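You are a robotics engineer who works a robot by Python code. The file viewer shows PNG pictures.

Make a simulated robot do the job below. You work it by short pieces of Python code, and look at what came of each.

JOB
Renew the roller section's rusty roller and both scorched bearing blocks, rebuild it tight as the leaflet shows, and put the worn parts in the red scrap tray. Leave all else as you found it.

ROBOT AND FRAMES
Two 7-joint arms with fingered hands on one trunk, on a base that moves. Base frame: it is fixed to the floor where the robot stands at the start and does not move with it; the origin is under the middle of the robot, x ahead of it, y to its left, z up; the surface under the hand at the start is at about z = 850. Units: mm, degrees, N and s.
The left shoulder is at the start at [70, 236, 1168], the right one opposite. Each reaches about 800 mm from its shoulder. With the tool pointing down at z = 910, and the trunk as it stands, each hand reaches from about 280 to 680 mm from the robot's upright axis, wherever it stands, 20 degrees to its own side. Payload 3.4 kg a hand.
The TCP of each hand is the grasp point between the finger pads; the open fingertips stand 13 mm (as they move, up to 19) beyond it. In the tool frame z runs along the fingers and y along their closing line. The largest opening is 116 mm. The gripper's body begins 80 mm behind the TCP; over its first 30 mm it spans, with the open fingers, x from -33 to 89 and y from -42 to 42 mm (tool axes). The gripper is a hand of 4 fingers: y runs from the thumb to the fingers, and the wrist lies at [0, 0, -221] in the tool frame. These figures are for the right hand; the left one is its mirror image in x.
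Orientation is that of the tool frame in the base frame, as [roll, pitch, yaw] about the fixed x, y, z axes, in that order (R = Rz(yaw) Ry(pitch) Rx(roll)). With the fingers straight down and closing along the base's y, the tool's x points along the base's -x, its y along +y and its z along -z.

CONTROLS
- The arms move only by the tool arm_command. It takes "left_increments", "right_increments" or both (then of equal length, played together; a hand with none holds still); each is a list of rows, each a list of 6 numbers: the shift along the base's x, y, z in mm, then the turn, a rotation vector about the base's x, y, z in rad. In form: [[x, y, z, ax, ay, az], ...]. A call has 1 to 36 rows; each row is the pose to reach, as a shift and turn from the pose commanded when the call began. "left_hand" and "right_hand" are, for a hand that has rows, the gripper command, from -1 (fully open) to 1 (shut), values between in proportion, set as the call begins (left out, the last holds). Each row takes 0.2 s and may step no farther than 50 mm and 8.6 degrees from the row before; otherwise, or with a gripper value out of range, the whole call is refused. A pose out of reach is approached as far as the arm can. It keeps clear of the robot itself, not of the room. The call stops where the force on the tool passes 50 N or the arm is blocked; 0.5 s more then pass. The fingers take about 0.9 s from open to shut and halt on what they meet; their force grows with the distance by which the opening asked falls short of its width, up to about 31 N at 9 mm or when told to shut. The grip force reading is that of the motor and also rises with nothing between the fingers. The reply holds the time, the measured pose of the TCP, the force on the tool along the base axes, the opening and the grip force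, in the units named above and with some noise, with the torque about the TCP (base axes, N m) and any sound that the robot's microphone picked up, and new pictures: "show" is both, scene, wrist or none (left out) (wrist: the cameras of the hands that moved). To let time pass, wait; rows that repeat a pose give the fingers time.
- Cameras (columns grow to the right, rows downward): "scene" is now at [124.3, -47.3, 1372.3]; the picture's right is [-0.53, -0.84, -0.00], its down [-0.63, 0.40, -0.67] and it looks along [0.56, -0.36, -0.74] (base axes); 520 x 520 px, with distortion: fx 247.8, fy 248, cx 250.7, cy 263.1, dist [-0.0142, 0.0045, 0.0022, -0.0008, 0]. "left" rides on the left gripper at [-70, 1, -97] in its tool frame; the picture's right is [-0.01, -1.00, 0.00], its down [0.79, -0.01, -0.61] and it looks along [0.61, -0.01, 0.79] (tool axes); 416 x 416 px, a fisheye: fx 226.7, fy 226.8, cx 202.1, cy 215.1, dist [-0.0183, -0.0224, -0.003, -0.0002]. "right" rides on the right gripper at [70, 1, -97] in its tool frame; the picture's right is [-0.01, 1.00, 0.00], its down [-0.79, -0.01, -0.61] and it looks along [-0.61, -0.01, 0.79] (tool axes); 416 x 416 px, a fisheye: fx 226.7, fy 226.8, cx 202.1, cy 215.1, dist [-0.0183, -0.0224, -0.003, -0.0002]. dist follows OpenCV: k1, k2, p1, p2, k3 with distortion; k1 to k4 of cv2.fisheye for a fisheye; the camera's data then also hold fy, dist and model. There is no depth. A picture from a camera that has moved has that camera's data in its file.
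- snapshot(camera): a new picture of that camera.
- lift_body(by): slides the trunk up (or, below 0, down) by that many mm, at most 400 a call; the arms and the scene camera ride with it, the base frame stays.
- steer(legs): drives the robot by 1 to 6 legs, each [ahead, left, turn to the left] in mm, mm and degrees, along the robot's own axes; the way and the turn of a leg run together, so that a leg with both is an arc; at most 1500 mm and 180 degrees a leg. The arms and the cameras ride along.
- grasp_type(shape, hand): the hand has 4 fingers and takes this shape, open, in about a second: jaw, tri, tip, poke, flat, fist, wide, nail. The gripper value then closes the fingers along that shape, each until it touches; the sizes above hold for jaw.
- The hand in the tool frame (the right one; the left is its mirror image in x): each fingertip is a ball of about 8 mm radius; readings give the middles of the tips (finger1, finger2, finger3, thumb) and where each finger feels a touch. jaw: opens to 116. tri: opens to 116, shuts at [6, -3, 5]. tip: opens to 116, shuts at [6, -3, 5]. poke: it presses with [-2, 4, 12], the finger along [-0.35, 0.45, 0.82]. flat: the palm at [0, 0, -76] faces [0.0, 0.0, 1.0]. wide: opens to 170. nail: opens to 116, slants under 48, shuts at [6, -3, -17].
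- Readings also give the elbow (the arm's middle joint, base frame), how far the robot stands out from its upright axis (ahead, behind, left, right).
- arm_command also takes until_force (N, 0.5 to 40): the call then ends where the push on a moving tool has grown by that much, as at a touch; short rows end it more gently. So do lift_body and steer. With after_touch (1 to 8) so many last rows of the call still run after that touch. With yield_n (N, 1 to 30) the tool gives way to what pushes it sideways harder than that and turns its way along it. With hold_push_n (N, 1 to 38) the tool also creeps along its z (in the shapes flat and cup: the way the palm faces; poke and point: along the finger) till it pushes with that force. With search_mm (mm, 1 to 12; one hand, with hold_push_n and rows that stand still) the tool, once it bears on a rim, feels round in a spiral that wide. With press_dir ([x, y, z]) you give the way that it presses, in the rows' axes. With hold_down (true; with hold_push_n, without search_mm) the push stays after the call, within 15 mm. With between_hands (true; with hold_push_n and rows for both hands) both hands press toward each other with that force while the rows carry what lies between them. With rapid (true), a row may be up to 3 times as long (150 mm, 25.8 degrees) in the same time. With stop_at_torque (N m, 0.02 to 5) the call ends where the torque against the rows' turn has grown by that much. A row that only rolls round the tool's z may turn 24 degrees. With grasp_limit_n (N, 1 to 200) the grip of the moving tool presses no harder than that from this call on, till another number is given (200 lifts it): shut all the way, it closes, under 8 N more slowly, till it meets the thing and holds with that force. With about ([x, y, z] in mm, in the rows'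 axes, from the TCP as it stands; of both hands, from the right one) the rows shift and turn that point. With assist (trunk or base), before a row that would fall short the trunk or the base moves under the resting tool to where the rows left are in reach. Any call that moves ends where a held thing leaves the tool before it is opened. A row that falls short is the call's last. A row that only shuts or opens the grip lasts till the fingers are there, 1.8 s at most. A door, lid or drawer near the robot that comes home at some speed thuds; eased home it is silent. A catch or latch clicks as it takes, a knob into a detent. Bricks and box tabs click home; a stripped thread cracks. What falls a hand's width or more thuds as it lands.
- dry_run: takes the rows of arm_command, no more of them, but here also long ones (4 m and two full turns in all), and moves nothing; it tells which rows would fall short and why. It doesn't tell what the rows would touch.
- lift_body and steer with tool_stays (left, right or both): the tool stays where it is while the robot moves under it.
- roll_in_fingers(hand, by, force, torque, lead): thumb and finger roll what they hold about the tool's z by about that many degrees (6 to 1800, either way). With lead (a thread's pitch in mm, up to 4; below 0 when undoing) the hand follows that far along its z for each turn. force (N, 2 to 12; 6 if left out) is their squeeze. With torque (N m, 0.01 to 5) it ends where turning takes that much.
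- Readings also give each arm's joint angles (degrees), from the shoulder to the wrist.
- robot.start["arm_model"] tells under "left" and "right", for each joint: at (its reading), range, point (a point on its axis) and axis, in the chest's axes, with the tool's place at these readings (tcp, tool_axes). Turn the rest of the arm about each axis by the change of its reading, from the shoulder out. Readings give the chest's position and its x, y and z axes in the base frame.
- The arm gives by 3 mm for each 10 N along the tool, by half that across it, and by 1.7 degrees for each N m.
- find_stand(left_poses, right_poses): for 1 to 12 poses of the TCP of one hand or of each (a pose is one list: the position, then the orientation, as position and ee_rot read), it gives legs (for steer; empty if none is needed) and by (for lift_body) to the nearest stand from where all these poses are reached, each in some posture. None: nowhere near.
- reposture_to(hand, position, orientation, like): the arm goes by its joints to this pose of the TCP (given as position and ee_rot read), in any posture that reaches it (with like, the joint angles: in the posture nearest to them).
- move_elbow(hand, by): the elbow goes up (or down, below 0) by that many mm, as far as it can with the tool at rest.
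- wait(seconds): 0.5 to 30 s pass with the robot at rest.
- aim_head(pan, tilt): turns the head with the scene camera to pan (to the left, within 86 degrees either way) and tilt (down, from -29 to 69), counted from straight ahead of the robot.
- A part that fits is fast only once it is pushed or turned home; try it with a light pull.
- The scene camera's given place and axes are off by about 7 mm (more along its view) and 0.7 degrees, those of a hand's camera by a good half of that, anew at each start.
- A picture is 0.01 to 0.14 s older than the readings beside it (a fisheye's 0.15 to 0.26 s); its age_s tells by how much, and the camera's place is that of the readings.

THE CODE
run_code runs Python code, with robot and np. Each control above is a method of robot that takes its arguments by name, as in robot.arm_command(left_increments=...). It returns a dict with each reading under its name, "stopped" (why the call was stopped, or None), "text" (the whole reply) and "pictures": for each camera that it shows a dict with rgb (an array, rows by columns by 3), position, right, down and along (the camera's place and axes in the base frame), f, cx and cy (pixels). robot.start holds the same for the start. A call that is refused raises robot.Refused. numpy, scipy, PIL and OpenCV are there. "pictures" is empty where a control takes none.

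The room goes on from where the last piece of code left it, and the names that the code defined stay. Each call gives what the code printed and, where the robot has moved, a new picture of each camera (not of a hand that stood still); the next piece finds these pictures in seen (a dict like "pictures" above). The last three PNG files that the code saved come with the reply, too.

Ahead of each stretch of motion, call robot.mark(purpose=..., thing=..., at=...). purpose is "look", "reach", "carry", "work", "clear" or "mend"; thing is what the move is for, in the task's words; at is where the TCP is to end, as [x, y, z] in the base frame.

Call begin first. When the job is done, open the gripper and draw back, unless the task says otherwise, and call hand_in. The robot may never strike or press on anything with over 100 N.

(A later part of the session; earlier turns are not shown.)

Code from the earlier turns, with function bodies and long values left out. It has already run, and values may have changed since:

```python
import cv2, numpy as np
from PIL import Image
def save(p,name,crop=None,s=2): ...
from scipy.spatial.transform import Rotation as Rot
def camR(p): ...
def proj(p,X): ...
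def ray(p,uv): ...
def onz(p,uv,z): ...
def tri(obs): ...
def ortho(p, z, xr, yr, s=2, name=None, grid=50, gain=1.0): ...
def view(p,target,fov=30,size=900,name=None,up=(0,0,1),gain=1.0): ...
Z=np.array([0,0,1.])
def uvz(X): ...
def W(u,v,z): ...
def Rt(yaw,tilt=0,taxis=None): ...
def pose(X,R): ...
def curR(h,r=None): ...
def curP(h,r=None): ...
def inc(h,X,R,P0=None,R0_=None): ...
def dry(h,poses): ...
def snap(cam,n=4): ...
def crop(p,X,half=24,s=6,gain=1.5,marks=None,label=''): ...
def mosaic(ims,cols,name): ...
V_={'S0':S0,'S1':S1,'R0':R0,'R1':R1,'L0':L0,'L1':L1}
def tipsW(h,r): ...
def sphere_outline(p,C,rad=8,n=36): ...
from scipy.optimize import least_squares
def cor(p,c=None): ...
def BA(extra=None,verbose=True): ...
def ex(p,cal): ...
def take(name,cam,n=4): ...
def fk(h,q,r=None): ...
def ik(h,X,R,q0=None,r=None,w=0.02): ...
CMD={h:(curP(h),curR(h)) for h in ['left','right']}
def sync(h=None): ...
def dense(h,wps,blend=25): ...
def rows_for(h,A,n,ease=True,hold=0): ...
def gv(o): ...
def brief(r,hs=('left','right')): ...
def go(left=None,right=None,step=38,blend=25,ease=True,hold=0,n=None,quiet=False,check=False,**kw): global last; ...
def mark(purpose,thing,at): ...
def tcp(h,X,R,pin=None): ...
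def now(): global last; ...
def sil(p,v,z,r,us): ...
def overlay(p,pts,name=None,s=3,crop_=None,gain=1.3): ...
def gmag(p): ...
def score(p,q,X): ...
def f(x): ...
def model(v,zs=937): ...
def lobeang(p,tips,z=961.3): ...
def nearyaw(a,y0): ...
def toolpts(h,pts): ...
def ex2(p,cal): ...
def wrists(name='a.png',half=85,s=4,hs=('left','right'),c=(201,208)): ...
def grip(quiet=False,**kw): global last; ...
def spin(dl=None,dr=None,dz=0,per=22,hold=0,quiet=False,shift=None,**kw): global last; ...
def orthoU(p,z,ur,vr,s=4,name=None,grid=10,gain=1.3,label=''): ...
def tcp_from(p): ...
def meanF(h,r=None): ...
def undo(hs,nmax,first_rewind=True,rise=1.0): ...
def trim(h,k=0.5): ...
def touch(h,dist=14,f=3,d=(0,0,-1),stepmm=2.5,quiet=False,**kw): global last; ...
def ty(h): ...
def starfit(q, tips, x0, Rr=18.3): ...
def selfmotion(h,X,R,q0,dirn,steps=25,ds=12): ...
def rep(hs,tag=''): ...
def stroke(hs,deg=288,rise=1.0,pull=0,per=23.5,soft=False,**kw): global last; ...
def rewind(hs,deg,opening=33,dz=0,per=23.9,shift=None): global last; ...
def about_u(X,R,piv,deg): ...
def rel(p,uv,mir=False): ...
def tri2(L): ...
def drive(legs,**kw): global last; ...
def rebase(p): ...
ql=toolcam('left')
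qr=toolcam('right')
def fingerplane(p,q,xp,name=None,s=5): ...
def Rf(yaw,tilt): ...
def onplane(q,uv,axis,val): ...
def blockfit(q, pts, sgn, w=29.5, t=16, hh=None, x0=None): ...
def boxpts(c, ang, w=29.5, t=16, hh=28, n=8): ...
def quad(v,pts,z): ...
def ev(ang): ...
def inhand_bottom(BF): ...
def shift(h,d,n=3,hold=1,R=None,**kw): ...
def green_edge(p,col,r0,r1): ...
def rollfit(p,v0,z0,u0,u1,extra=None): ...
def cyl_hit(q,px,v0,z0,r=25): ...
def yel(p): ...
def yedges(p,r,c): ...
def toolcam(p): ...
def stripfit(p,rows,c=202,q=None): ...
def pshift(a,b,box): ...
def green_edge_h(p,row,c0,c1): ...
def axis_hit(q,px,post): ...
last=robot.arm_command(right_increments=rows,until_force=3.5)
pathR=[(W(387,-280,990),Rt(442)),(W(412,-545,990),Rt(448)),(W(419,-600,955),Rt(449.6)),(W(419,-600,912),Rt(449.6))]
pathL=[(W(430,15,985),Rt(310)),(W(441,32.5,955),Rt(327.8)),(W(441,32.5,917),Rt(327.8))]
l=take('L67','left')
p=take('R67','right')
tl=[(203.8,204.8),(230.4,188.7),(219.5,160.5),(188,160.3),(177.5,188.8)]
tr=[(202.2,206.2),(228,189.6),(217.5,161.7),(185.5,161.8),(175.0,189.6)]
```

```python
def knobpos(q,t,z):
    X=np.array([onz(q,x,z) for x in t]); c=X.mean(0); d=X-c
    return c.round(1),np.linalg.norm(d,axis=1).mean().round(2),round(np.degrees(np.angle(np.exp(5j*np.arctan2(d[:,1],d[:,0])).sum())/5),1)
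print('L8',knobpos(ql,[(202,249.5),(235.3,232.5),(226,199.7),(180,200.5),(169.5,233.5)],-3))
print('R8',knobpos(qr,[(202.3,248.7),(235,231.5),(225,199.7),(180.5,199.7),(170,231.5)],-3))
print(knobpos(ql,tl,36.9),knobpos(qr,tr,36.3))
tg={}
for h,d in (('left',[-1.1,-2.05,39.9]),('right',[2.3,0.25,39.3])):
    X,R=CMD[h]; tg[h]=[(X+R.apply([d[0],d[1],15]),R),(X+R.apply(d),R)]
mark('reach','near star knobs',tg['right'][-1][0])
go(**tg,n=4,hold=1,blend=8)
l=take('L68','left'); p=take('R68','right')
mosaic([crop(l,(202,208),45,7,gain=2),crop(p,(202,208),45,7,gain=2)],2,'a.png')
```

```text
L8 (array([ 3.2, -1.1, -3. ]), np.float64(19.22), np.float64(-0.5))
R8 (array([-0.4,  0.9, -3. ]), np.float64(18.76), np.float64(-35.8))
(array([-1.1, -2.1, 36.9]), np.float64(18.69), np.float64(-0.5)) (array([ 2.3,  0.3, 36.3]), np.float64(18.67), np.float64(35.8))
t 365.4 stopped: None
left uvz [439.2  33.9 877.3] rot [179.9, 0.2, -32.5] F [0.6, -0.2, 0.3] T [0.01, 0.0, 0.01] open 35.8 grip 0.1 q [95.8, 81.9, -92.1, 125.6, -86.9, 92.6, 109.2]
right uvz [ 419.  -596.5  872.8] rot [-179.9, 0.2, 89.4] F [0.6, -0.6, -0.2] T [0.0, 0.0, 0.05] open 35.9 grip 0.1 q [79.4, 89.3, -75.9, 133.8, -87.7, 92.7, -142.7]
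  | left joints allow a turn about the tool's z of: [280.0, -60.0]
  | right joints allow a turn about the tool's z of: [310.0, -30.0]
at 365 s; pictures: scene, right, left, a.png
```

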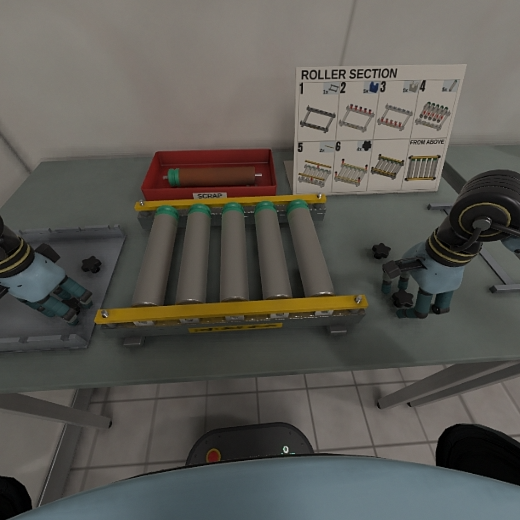

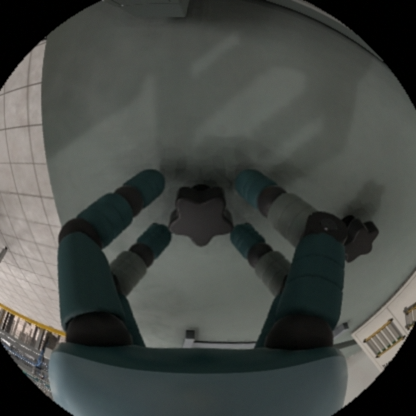

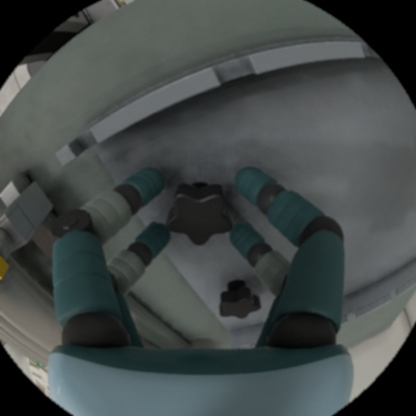

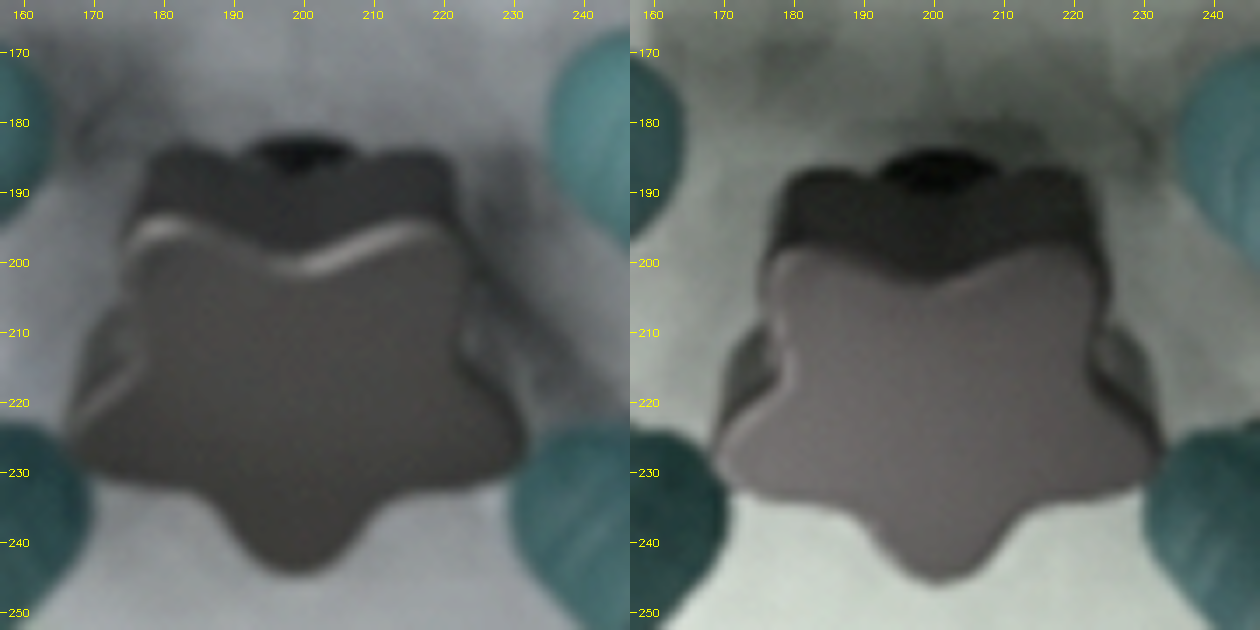

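```python
grip(left_hand=gv(11),right_hand=gv(11),grasp_limit_n=8)
l=take('L69','left'); p=take('R69','right')
mosaic([crop(l,(202,208),45,7,gain=2),crop(p,(202,208),45,7,gain=2)],2,'a.png')
print(last['left_fingertips'],last['right_fingertips'])
```

```text
t 366.7 stopped: None
left uvz [439.3  34.  877.1] rot [179.9, 0.2, -32.4] F [0.7, 0.2, 0.4] T [0.02, 0.03, -0.03] open 11.8 grip 4.0 q [95.8, 81.9, -92.1, 125.6, -87.0, 92.6, 109.2]
right uvz [ 418.9 -596.4  872.7] rot [-179.9, 0.2, 89.4] F [-0.2, 0.2, 0.7] T [0.03, -0.01, -0.02] open 12.7 grip 5.5 q [79.4, 89.4, -75.9, 133.8, -87.7, 92.6, -142.7]
  | left_mean force: [-0.01, -0.13, 0.15]
  | left_touch: [[-13.7, 10.2, 1.4], [14.6, 10.5, 2.1], [16.6, -5.1, 2.6], [-13.2, -7.2, 4.1]]
  | right_mean force: [-0.11, 0.09, 0.21]
  | right_touch: [[14.3, 7.8, 3.4], [-16.3, 5.6, 3.2], [-14.9, -10.9, 3.3], [14.2, -12.8, -2.3]]
  | left joints allow a turn about the tool's z of: [280.0, -60.0]
  | right joints allow a turn about the tool's z of: [310.0, -30.0]
[[-18.7, 9.7, 2.0], [18.7, 12.0, 4.8], [18.8, -11.1, 3.0], [-18.4, -10.4, 4.1]] [[18.7, 12.1, 2.6], [-19.1, 9.6, 3.3], [-18.7, -12.4, 4.2], [19.3, -9.0, 2.5]]
at 367 s; pictures: scene, right, left, a.png
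```

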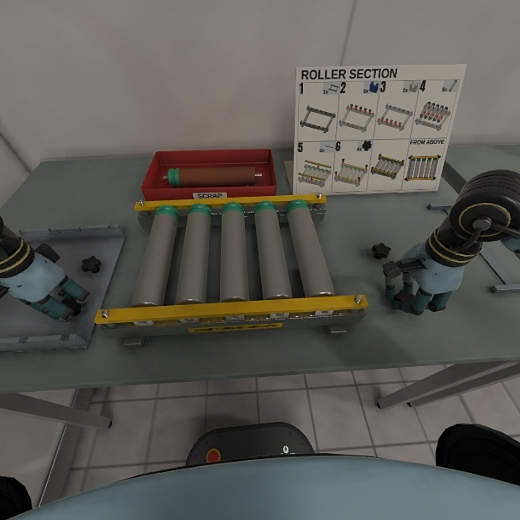

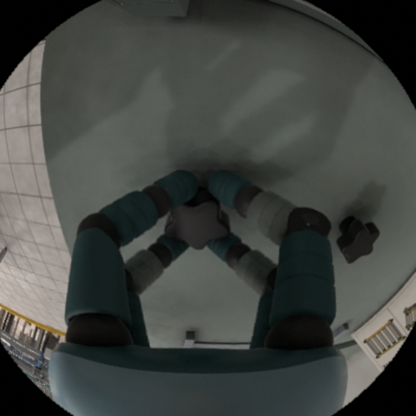

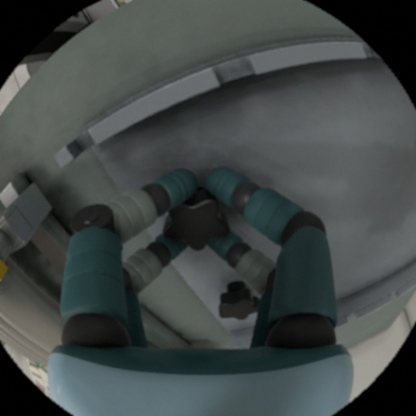

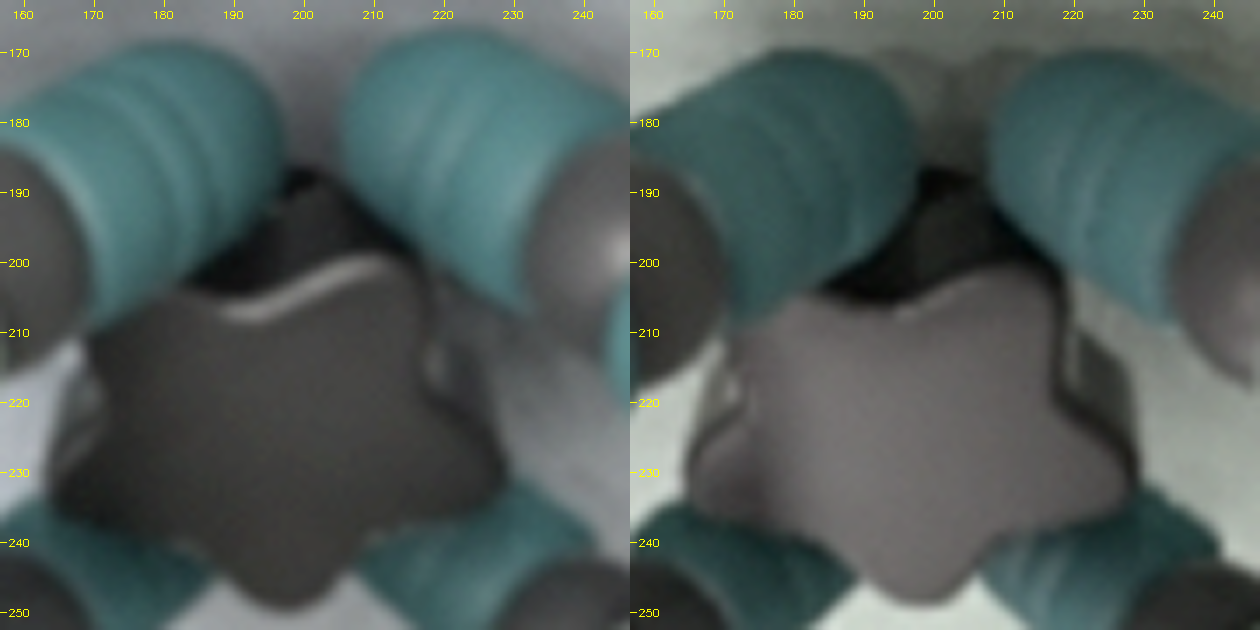

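```python
def upfit(q,tips,ks,z=None,Rr=18.7,a0=0):
    # upright star; ks = lobe indices (0 = the lobe away from the camera, going right in the picture)
    best=None
    for sg in (1,-1):
      for a in (0,180):
        def f(x):
            an=x[3]+sg*np.array(ks)*2*np.pi/5; zz=x[2] if z is None else z
            return np.r_[(proj(q,np.c_[x[0]+Rr*np.cos(an),x[1]+Rr*np.sin(an),np.full(len(an),zz)])-np.array(tips)).ravel(),0 if z is None else x[2]-z]
        s=least_squares(f,[0,0,0,np.radians(a)])
        if best is None or s.cost<best.cost: best=s
    x=best.x; return x[:3].round(1),round((np.degrees(x[3])+18)%36-18,1),round(best.cost,1)
print('L68',upfit(ql,[(199,244.7),(232.2,227),(220.5,194.5),(176.5,194),(166.3,226.5)],range(5),z=-2.5))
print('R68',upfit(qr,[(200.7,246.2),(233,228.5),(222,197.5),(178.5,198),(168.5,229)],range(5),z=-2))
print('L69',upfit(ql,[(197.5,249.6),(228.7,231),(214.5,199.7),(163.3,233.3)],[0,1,2,4],z=-2.5))
print('R69',upfit(qr,[(199,249),(229.5,231.3),(215.5,200.3),(164.5,232.7)],[0,1,2,4],z=-2))
CMD['left']=(W(439.3,33.5,876.8),CMD['left'][1]); CMD['right']=(W(419,-597.3,872),CMD['right'][1])
pathL=[(W(439,33.5,935),Rt(327.8)),(W(425,0,995),Rt(330)),(W(388.3,-77.7,996),Rt(333))]
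pathR=[(W(419,-597,935),Rt(449.6)),(W(410,-560,997),Rt(446)),(W(387.1,-477.8,996),Rt(440.4))]
mark('carry','near star knobs',W(387.1,-477.8,996))
go(left=pathL,right=pathR,hold=1)
l=take('L70','left'); p=take('R70','right')
print(uvz(tcp_from(l)[0]),uvz(tcp_from(p)[0]))
mosaic([crop(l,(202,200),52,6,gain=1.7),crop(p,(202,200),52,6,gain=1.7)],2,'a.png')
```

```text
L68 (array([-0.4,  0.9, -2.5]), np.float64(-0.2), np.float64(0.8))
R68 (array([ 0.4, -0.1, -2. ]), np.float64(-0.4), np.float64(1.0))
L69 (array([ 3.5,  3. , -2.5]), np.float64(-3.7), np.float64(1.0))
R69 (array([-1.8, -2.6, -2. ]), np.float64(-3.1), np.float64(1.1))
!! off by 4.8 left
t 369.1 stopped: None
left uvz [ 389.6  -77.1 1000.6] rot [179.8, 0.0, -27.3] F [-0.5, 0.2, -1.1] T [0.01, -0.01, -0.03] open 12.9 grip 5.5 q [115.4, 64.7, -85.9, 131.6, -63.4, 102.3, 140.9]
right uvz [ 388.3 -476.7  996.3] rot [179.9, -0.4, 80.3] F [0.7, 0.4, -0.7] T [0.04, 0.0, 0.01] open 9.5 grip 0.7 q [99.1, 63.1, -68.2, 134.4, -65.4, 107.4, -102.3]
  | left_touch: [[-13.0, 12.1, 1.9], [16.0, 9.0, 2.6], [15.8, -5.2, 3.1], [-12.9, -8.4, 3.9]]
  | right_touch: [-, [-17.5, 4.6, 3.6], [-15.5, -11.5, 3.5], [12.0, -12.5, 2.0]]
  | left joints allow a turn about the tool's z of: [310.0, -30.0]
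  | right joints allow a turn about the tool's z of: [280.0, -70.0]
[391.8 -78.5 997.2] [ 389.1 -480.2  996.4]
at 369 s; pictures: scene, right, left, a.png
```

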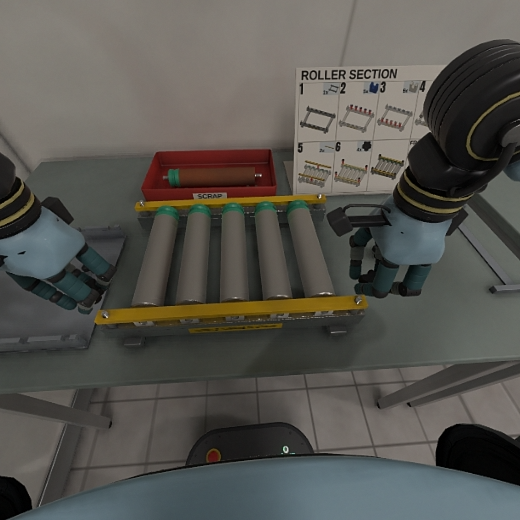

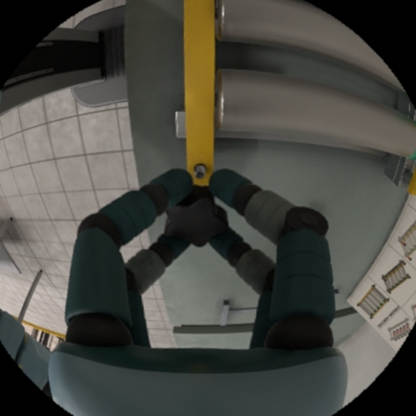

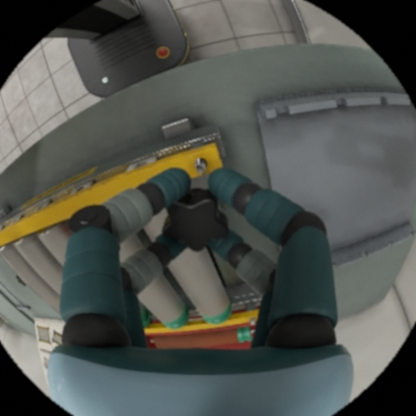

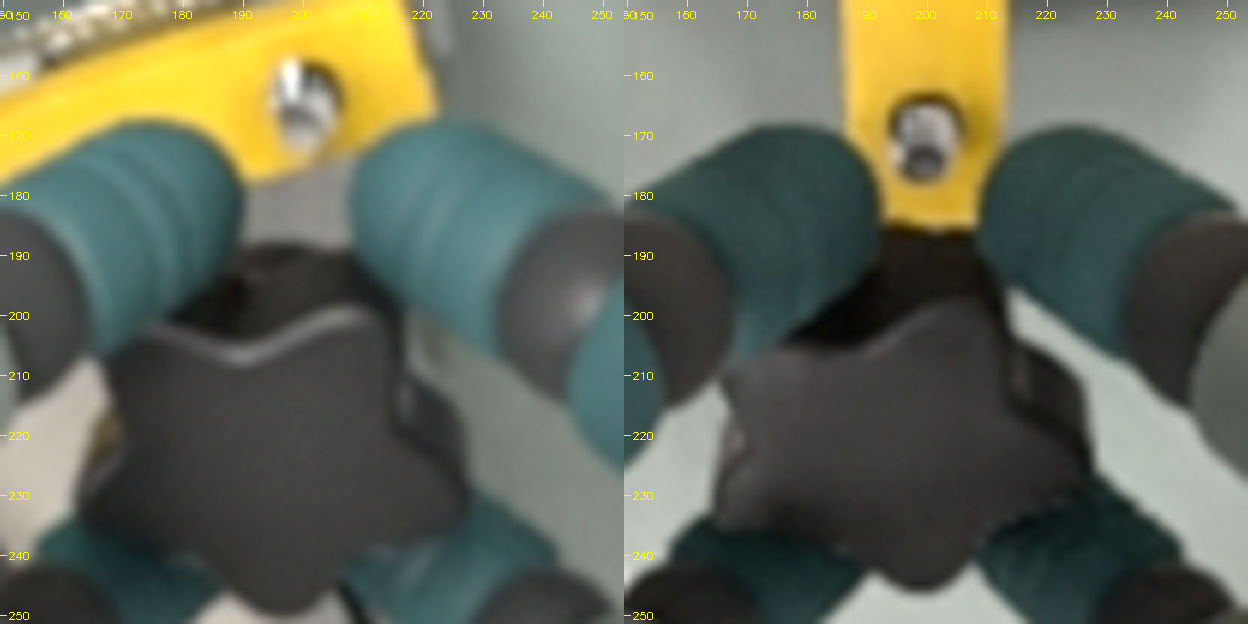

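```python
l=take('L70b','left',8); p=take('R70b','right',8)
def crop2(p,c=(198,216),half=40,s=12,lo=5,hi=75):
    x0=c[0]-half;y0=c[1]-half; im=p['rgb'][y0:y0+2*half,x0:x0+2*half].astype(float)
    im=np.clip((im-lo)/(hi-lo),0,1)**0.8*255
    im=cv2.resize(im.astype(np.uint8),None,fx=s,fy=s,interpolation=cv2.INTER_CUBIC)
    for t in range(0,2*half):
        if (x0+t)%10==0: cv2.line(im,(int((t+.5)*s),0),(int((t+.5)*s),6),(255,0,0),1); cv2.putText(im,str(x0+t),(int((t+.5)*s)-12,18),0,0.35,(255,0,0),1)
        if (y0+t)%10==0: cv2.line(im,(0,int((t+.5)*s)),(6,int((t+.5)*s)),(255,0,0),1); cv2.putText(im,str(y0+t),(8,int((t+.5)*s)+4),0,0.35,(255,0,0),1)
    return im
Image.fromarray(crop2(l)).save('a.png'); Image.fromarray(crop2(p)).save('b.png'); Image.fromarray(crop2(V_['L68'])).save('c.png')
print(last['left_fingertips'],last['right_fingertips'])
```

```text
[[-19.2, 12.1, 2.8], [18.9, 11.1, 3.1], [18.8, -11.1, 3.0], [-19.7, -11.6, 4.6]] [[19.1, 12.4, 4.5], [-18.5, 12.2, 3.6], [-18.9, -12.2, 4.8], [19.3, -12.4, 4.5]]
at 369 s; pictures: a.png, b.png, c.png
```

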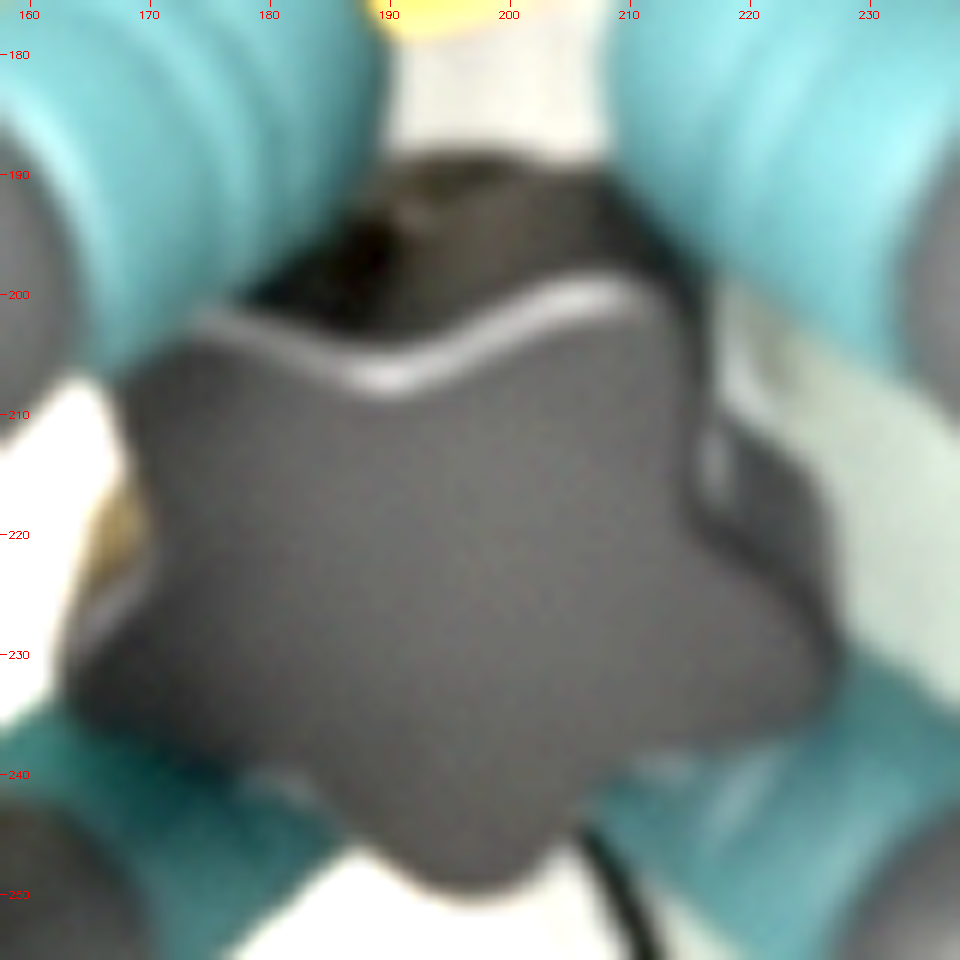

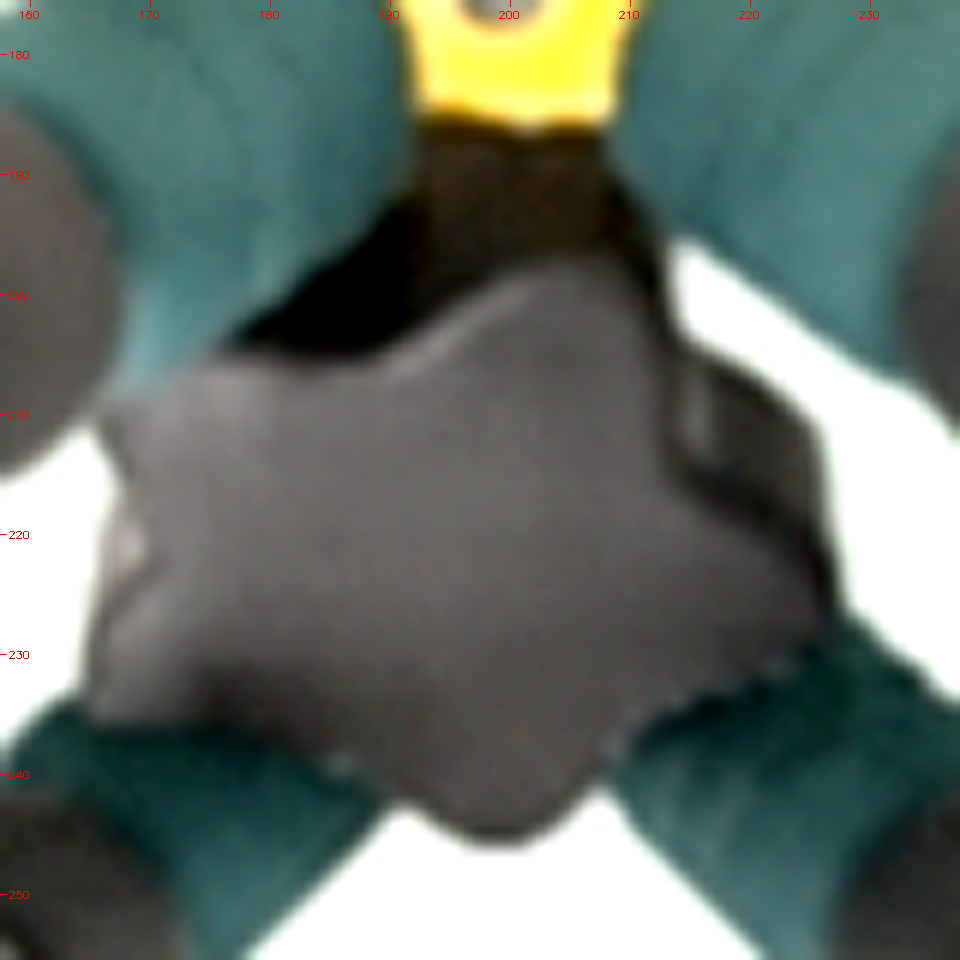

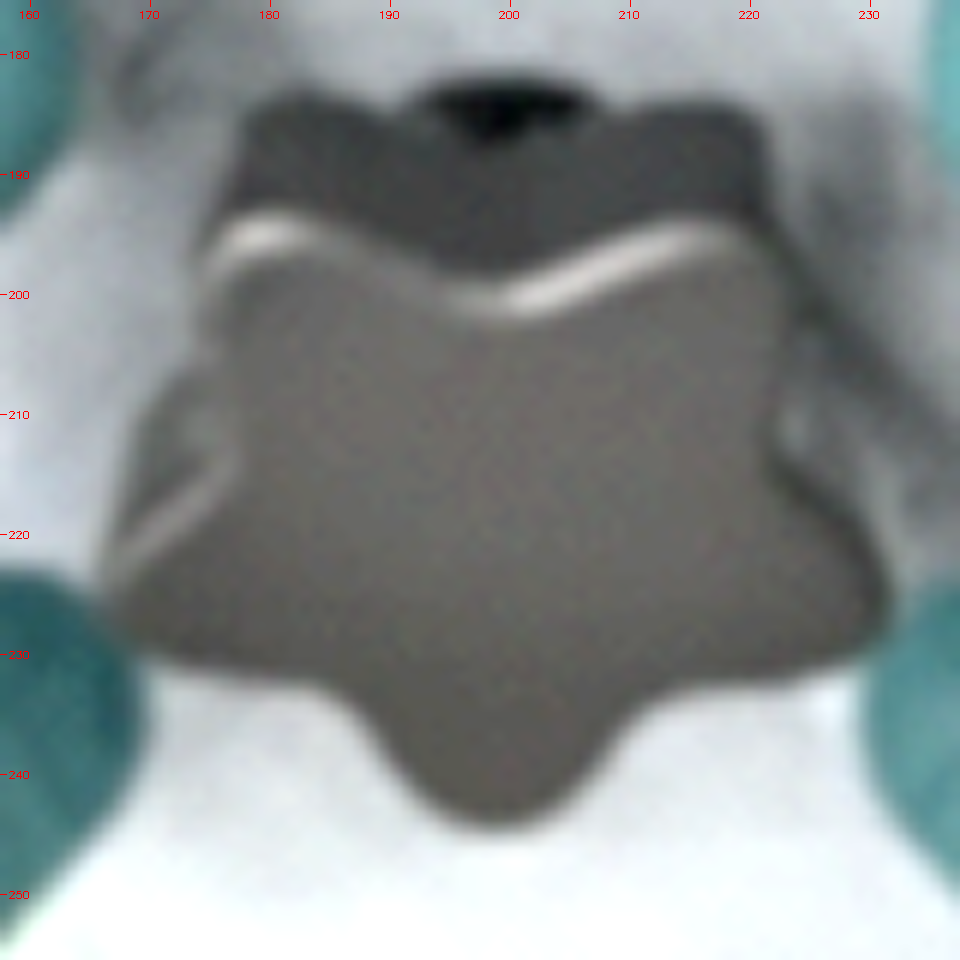

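```python
TH=np.linspace(0,2*np.pi,720,endpoint=False)
def kcurves(x,g):
    r0,a,th,rs=g; Rm=Rot.from_rotvec(np.radians([x[4],x[5],0]))*Rot.from_rotvec([0,0,np.radians(x[3])])
    r=r0+a*np.cos(5*TH); o=np.c_[r*np.cos(TH),r*np.sin(TH),0*TH]; c=np.c_[rs*np.cos(TH),rs*np.sin(TH),0*TH+24.5]
    return [x[:3]+Rm.apply(o),x[:3]+Rm.apply(o+[0,0,th]),x[:3]+Rm.apply(c)],Rm
def cdist(C,pts):
    out=[]
    for p_ in pts:
        d=C-p_; i=np.argmin((d*d).sum(1)); t=C[(i+1)%len(C)]-C[i-1]; t/=np.linalg.norm(t); out.append(d[i,0]*t[1]-d[i,1]*t[0])
    return out
def kfit(q,pts,x0,g,freeg=False,zprior=None,upright=False):
    def f(y):
        x=y[:6]; gg=y[6:] if freeg else g
        C,_=kcurves(x,gg); r=sum([cdist(proj(q,c),np.array(p_,float)) for c,p_ in zip(C,pts) if len(p_)],[])
        if zprior is not None: r.append((x[2]-zprior[0])/zprior[1])
        if upright: r+=[x[4]*5,x[5]*5]
        return np.array(r)
    s=least_squares(f,np.r_[x0,g] if freeg else np.array(x0,float),diff_step=None,x_scale=1.0)
    x=s.x[:6]; Rm=kcurves(x,g)[1]
    sd=np.sqrt(np.diag(np.linalg.pinv(s.jac.T@s.jac)))*0.4
    print('x',s.x.round(1),'sd',sd.round(1),'rms',np.sqrt((s.fun**2).mean()).round(2),'bottom',(x[:3]+Rm.apply([0,0,24.5])).round(1))
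    return s.x
def P12(pts,c=(198,216),half=40,s=12): return [((a+.5)/s-.5+c[0]-half,(b+.5)/s-.5+c[1]-half) for a,b in pts]
top68=P12([(500,828),(385,760),(320,686),(200,672),(105,590),(240,440),(200,270),(270,215),(380,255),(495,292),(600,255),(705,222),(785,290),(778,430),(893,590),(810,676),(680,690),(612,755)])
low68=P12([(290,95),(350,103),(700,100),(755,125),(165,385),(138,420)])
st68=P12([(430,90),(500,78),(580,90)])
y=kfit(ql,[top68,low68,st68],[-0.4,0.9,-2.5,0,0,0],[15.5,3.2,12,9.5],freeg=True,zprior=(-2.5,0.3),upright=True)
G=y[6:]
topL=P12([(475,908),(380,862),(300,782),(200,762),(60,670),(160,545),(125,410),(230,315),(385,362),(490,320),(600,280),(690,340),(700,500),(845,660),(780,738),(640,755),(565,845)])
lowL=P12([(600,168),(560,165),(770,435),(825,485),(95,500)])
stL=P12([(410,165),(470,153),(530,158)])
xL=kfit(ql,[topL,lowL,stL],[3.5,3,-2.5,-4,0,0],G,zprior=(-2.5,1.5))
topR=P12([(500,846),(420,812),(330,765),(210,730),(88,690),(150,540),(105,420),(230,355),(350,365),(460,315),(570,262),(655,330),(672,470),(835,600),(760,675),(640,725),(600,790)])
lowR=P12([(590,125),(545,127),(720,355),(790,395),(818,430),(105,510)])
stR=P12([(425,113),(470,110),(505,118)])
xR=kfit(qr,[topR,lowR,stR],[-1.8,-2.6,-2,170,0,0],G,zprior=(-2,1.5))
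def kdraw(p,q,x,name,c=(198,216),half=40,s=12):
    im=crop2(p,c,half,s)
    for C,col in zip(kcurves(x,G)[0],[(255,0,0),(0,255,0),(255,0,255)]):
        for m in proj(q,C[::4]): cv2.circle(im,(int((m[0]-c[0]+half+.5)*s),int((m[1]-c[1]+half+.5)*s)),1,col,-1)
    return im
mosaic([cv2.resize(kdraw(V_['L70b'],ql,xL,0),None,fx=.7,fy=.7),cv2.resize(kdraw(V_['R70b'],qr,xR,0),None,fx=.7,fy=.7)],2,'a.png')
```

```text
x [ 0.2  0.8 -2.5  0.3  0.   0.  15.4  3.1 10.6  9. ] sd [0.1 0.1 0.1 0.3 0.1 0.1 0.1 0.1 0.3 0.2] rms 0.4 bottom [ 0.2  0.8 22. ]
x [ 2.7  3.5 -4.4 -5.   2.7  2.1] sd [0.2 0.1 0.3 0.4 0.7 0.4] rms 0.58 bottom [ 3.6  2.4 20.1]
x [ -1.6  -3.8  -1.8 168.5  -0.5   3.3] sd [0.2 0.1 0.3 0.  0.7 0.3] rms 0.72 bottom [-0.2 -3.6 22.7]
at 369 s; pictures: a.png
```

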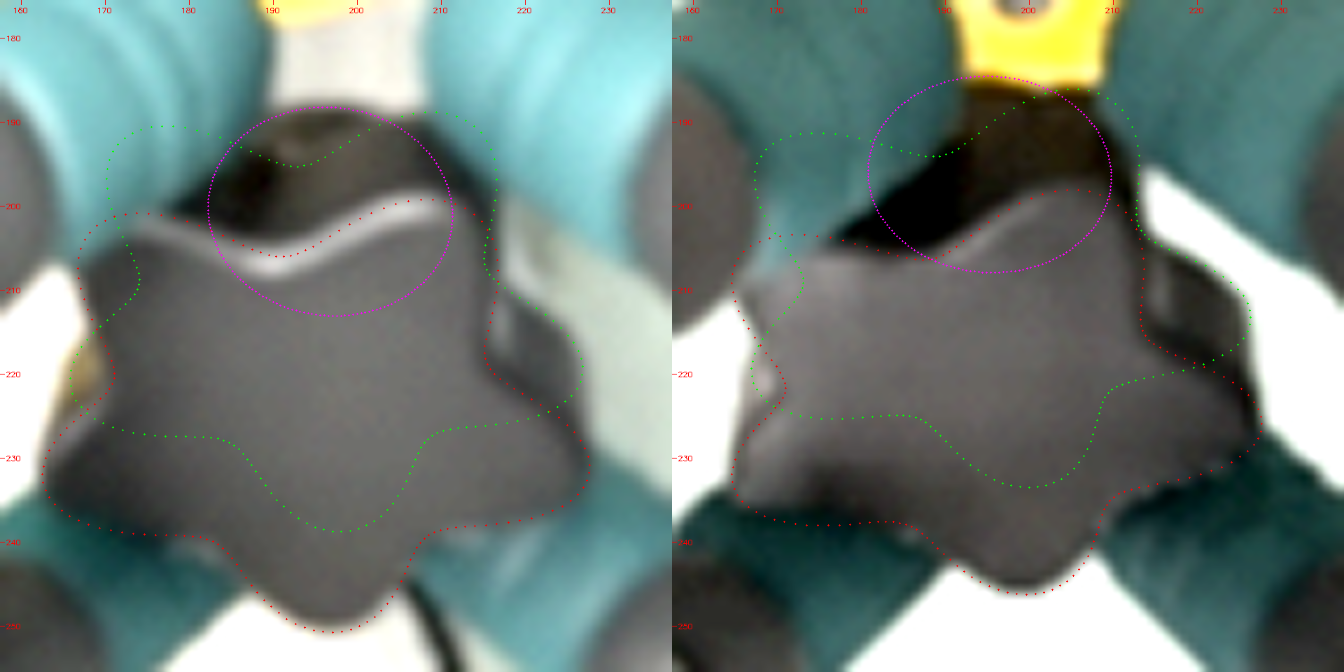

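```python
l=V_['L70b']; p=V_['R70b']
mosaic([crop(l,(202,165),24,12,gain=1.2),crop(p,(202,168),24,12,gain=1.2)],2,'a.png')
print(stripfit(p,[20,60,100,140,155],c=200))
print(uvz(tcp_from(l)[0]),tcp_from(l)[1].as_euler('xyz',degrees=True),uvz(tcp_from(p)[0]),tcp_from(p)[1].as_euler('xyz',degrees=True))
# left: strip width from both long edges
y=yel(l); E=[]
for c in (120,140,160,180):
    col=y[:,c-1:c+2].mean(1); seg=np.where(col[130:215]>0.5*col[130:215].max())[0]+130; print(c,seg.min(),seg.max())
```

```text
[[113.9  -1.5  64.7]
 [ 82.3  -1.3  63. ]
 [ 53.4  -1.5  61.2]
 [ 23.   -1.3  63.4]
 [ 10.9  -1.3  63.6]]
[391.8 -78.5 997.2] [179.83740802  -0.01711606 -27.15977848] [ 389.1 -480.2  996.4] [179.8578423   -0.28124578  80.34061569]
120 173 191
140 167 183
160 160 171
180 153 167
at 369 s; pictures: a.png
```

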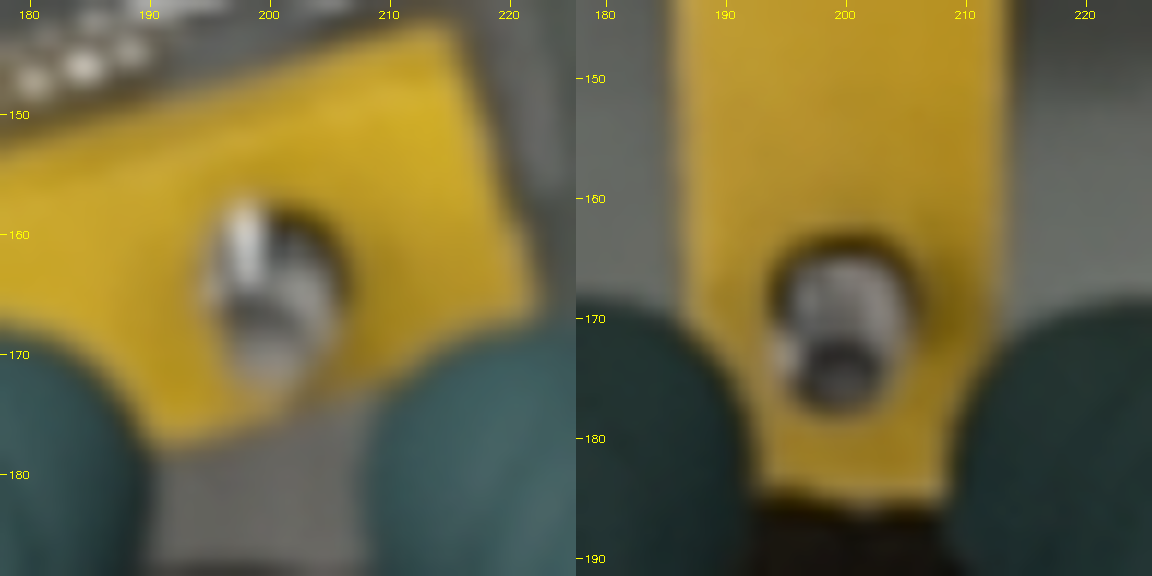

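```python
for z in (62,64,66):
    print(z,np.linalg.norm(onz(ql,(215.3,142.9),z)-onz(ql,(222.8,166.8),z)).round(1),onz(ql,(200.7,162.9),z).round(1),onz(ql,(200.2,169.7),z-11).round(1))
print(onz(qr,(199.8,168.4),63).round(1),onz(qr,(199.4,174.8),52).round(1))
```

```text
62 20.4 [-3.3  0.2 62. ] [-2.9  0.5 51. ]
64 20.7 [-2.5  0.2 64. ] [-1.9  0.5 53. ]
66 20.9 [-1.6  0.2 66. ] [-1.   0.5 55. ]
[-0.2 -1.3 63. ] [-0.1 -1.5 52. ]
at 369 s; pictures: none, as the robot has not moved
```

```python
tg={}
for h,d in (('left',[-6.4,-2.1,28.5]),('right',[0.05,2.2,26.0])):
    X,R=CMD[h]; tg[h]=[(X+R.apply([d[0],d[1],12]),R),(X+R.apply(d),R)]
mark('carry','near star knobs',tg['right'][-1][0]-8*Z)
go(**tg,n=4,hold=1,blend=6)
l=take('L71','left'); p=take('R71','right'); print(uvz(tcp_from(l)[0]),uvz(tcp_from(p)[0]))
s=take('S71','scene')
mosaic([crop(l,(202,190),45,7,gain=1.7),crop(p,(202,190),45,7,gain=1.7)],2,'a.png')
mosaic([crop(s,(102,308),24,12,gain=2),crop(s,(360,295),24,12,gain=2)],2,'b.png')
```

```text
!! off by 3.4 left
t 370.8 stopped: None
left uvz [385.4 -73.4 969.7] rot [179.8, 0.0, -27.3] F [0.1, 0.0, -0.8] T [0.02, 0.0, 0.0] open 11.5 grip 1.2 q [112.1, 67.7, -87.8, 135.9, -67.7, 99.3, 140.8]
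right uvz [ 388.7 -476.6  970.4] rot [179.9, -0.4, 80.4] F [0.3, -0.2, 0.7] T [-0.01, 0.02, -0.05] open 10.7 grip 0.7 q [95.6, 64.4, -70.1, 136.5, -69.9, 104.7, -103.2]
  | left_touch: [[-13.1, 13.0, 2.3], [14.1, 14.8, -1.0], -, -]
  | right_touch: [-, -, [-15.4, -12.0, 4.5], [11.9, -14.4, 0.9]]
  | left joints allow a turn about the tool's z of: [310.0, -30.0]
  | right joints allow a turn about the tool's z of: [280.0, -70.0]
[385.7 -74.  968.8] [ 390.7 -478.9  970.1]
at 371 s; pictures: scene, right, left, a.png, b.png
```

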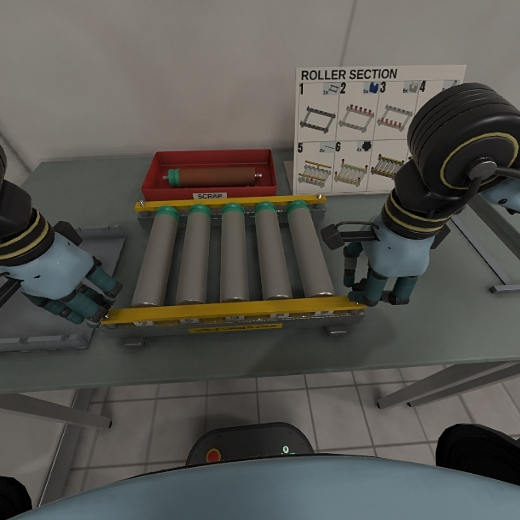

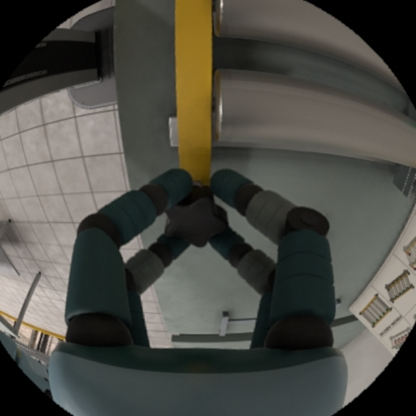

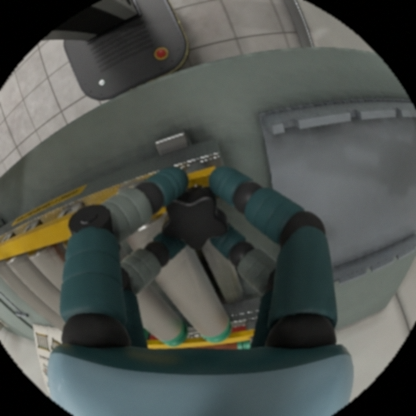

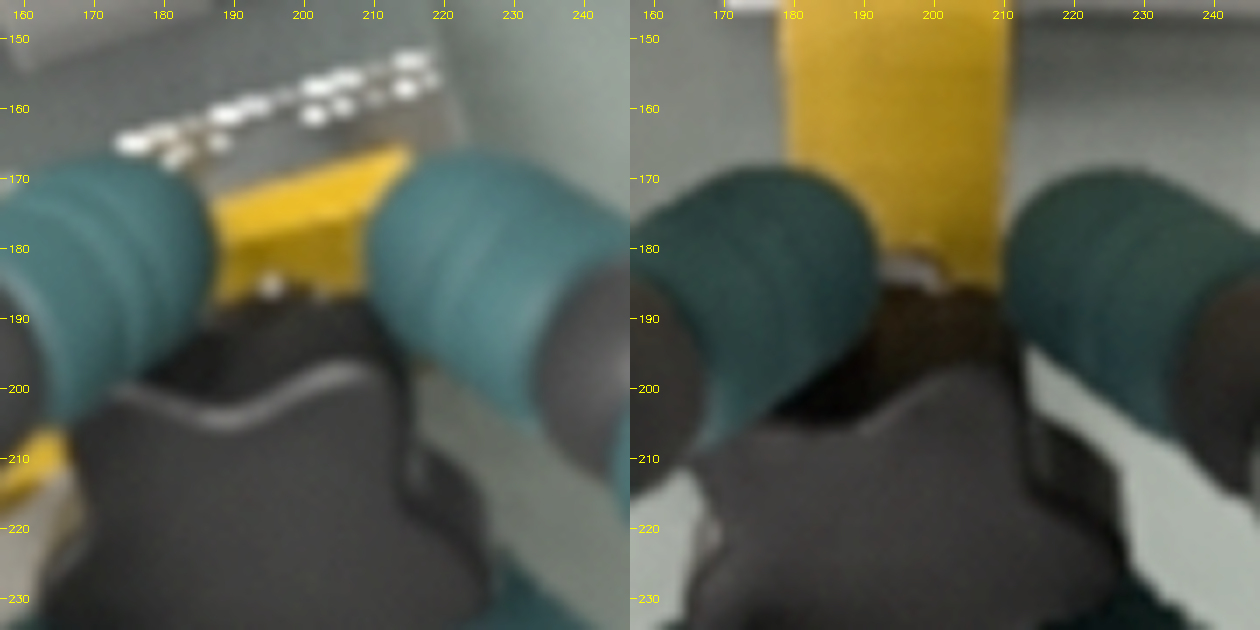

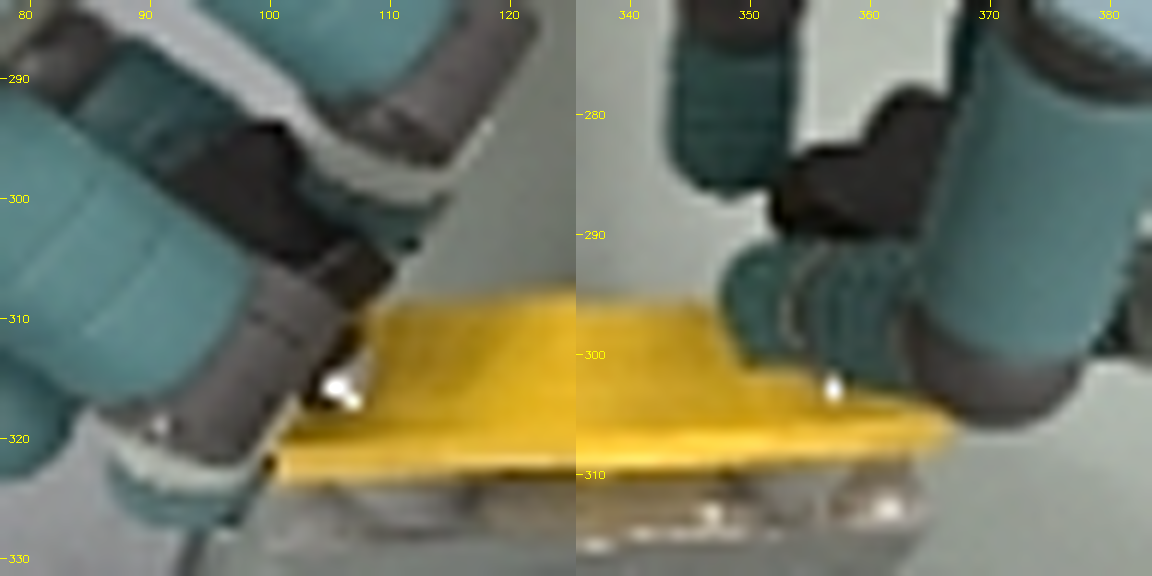

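```python
l=V_['L71']; p=V_['R71']
print('stud L',onz(ql,(198.2,184.8),35.3)+[4.5,0,0],'stud R',onz(qr,(194.5,179.3),36.6)-[4.5,0,0])
print(stripfit(p,[20,60,100,140,160],c=195))
Image.fromarray(crop2(l,hi=90)).save('a.png'); Image.fromarray(crop2(p,hi=90)).save('b.png')
```

```text
stud L [ 5.21400672  1.69923568 35.3       ] stud R [ 0.03891028 -4.44446084 36.6       ]
[[107.6  -4.1  37.4]
 [ 81.4  -4.   36.8]
 [ 56.9  -4.3  37.8]
 [ 31.5  -4.1  38.1]
 [ 17.5  -4.3  38.9]]
at 371 s; pictures: a.png, b.png
```

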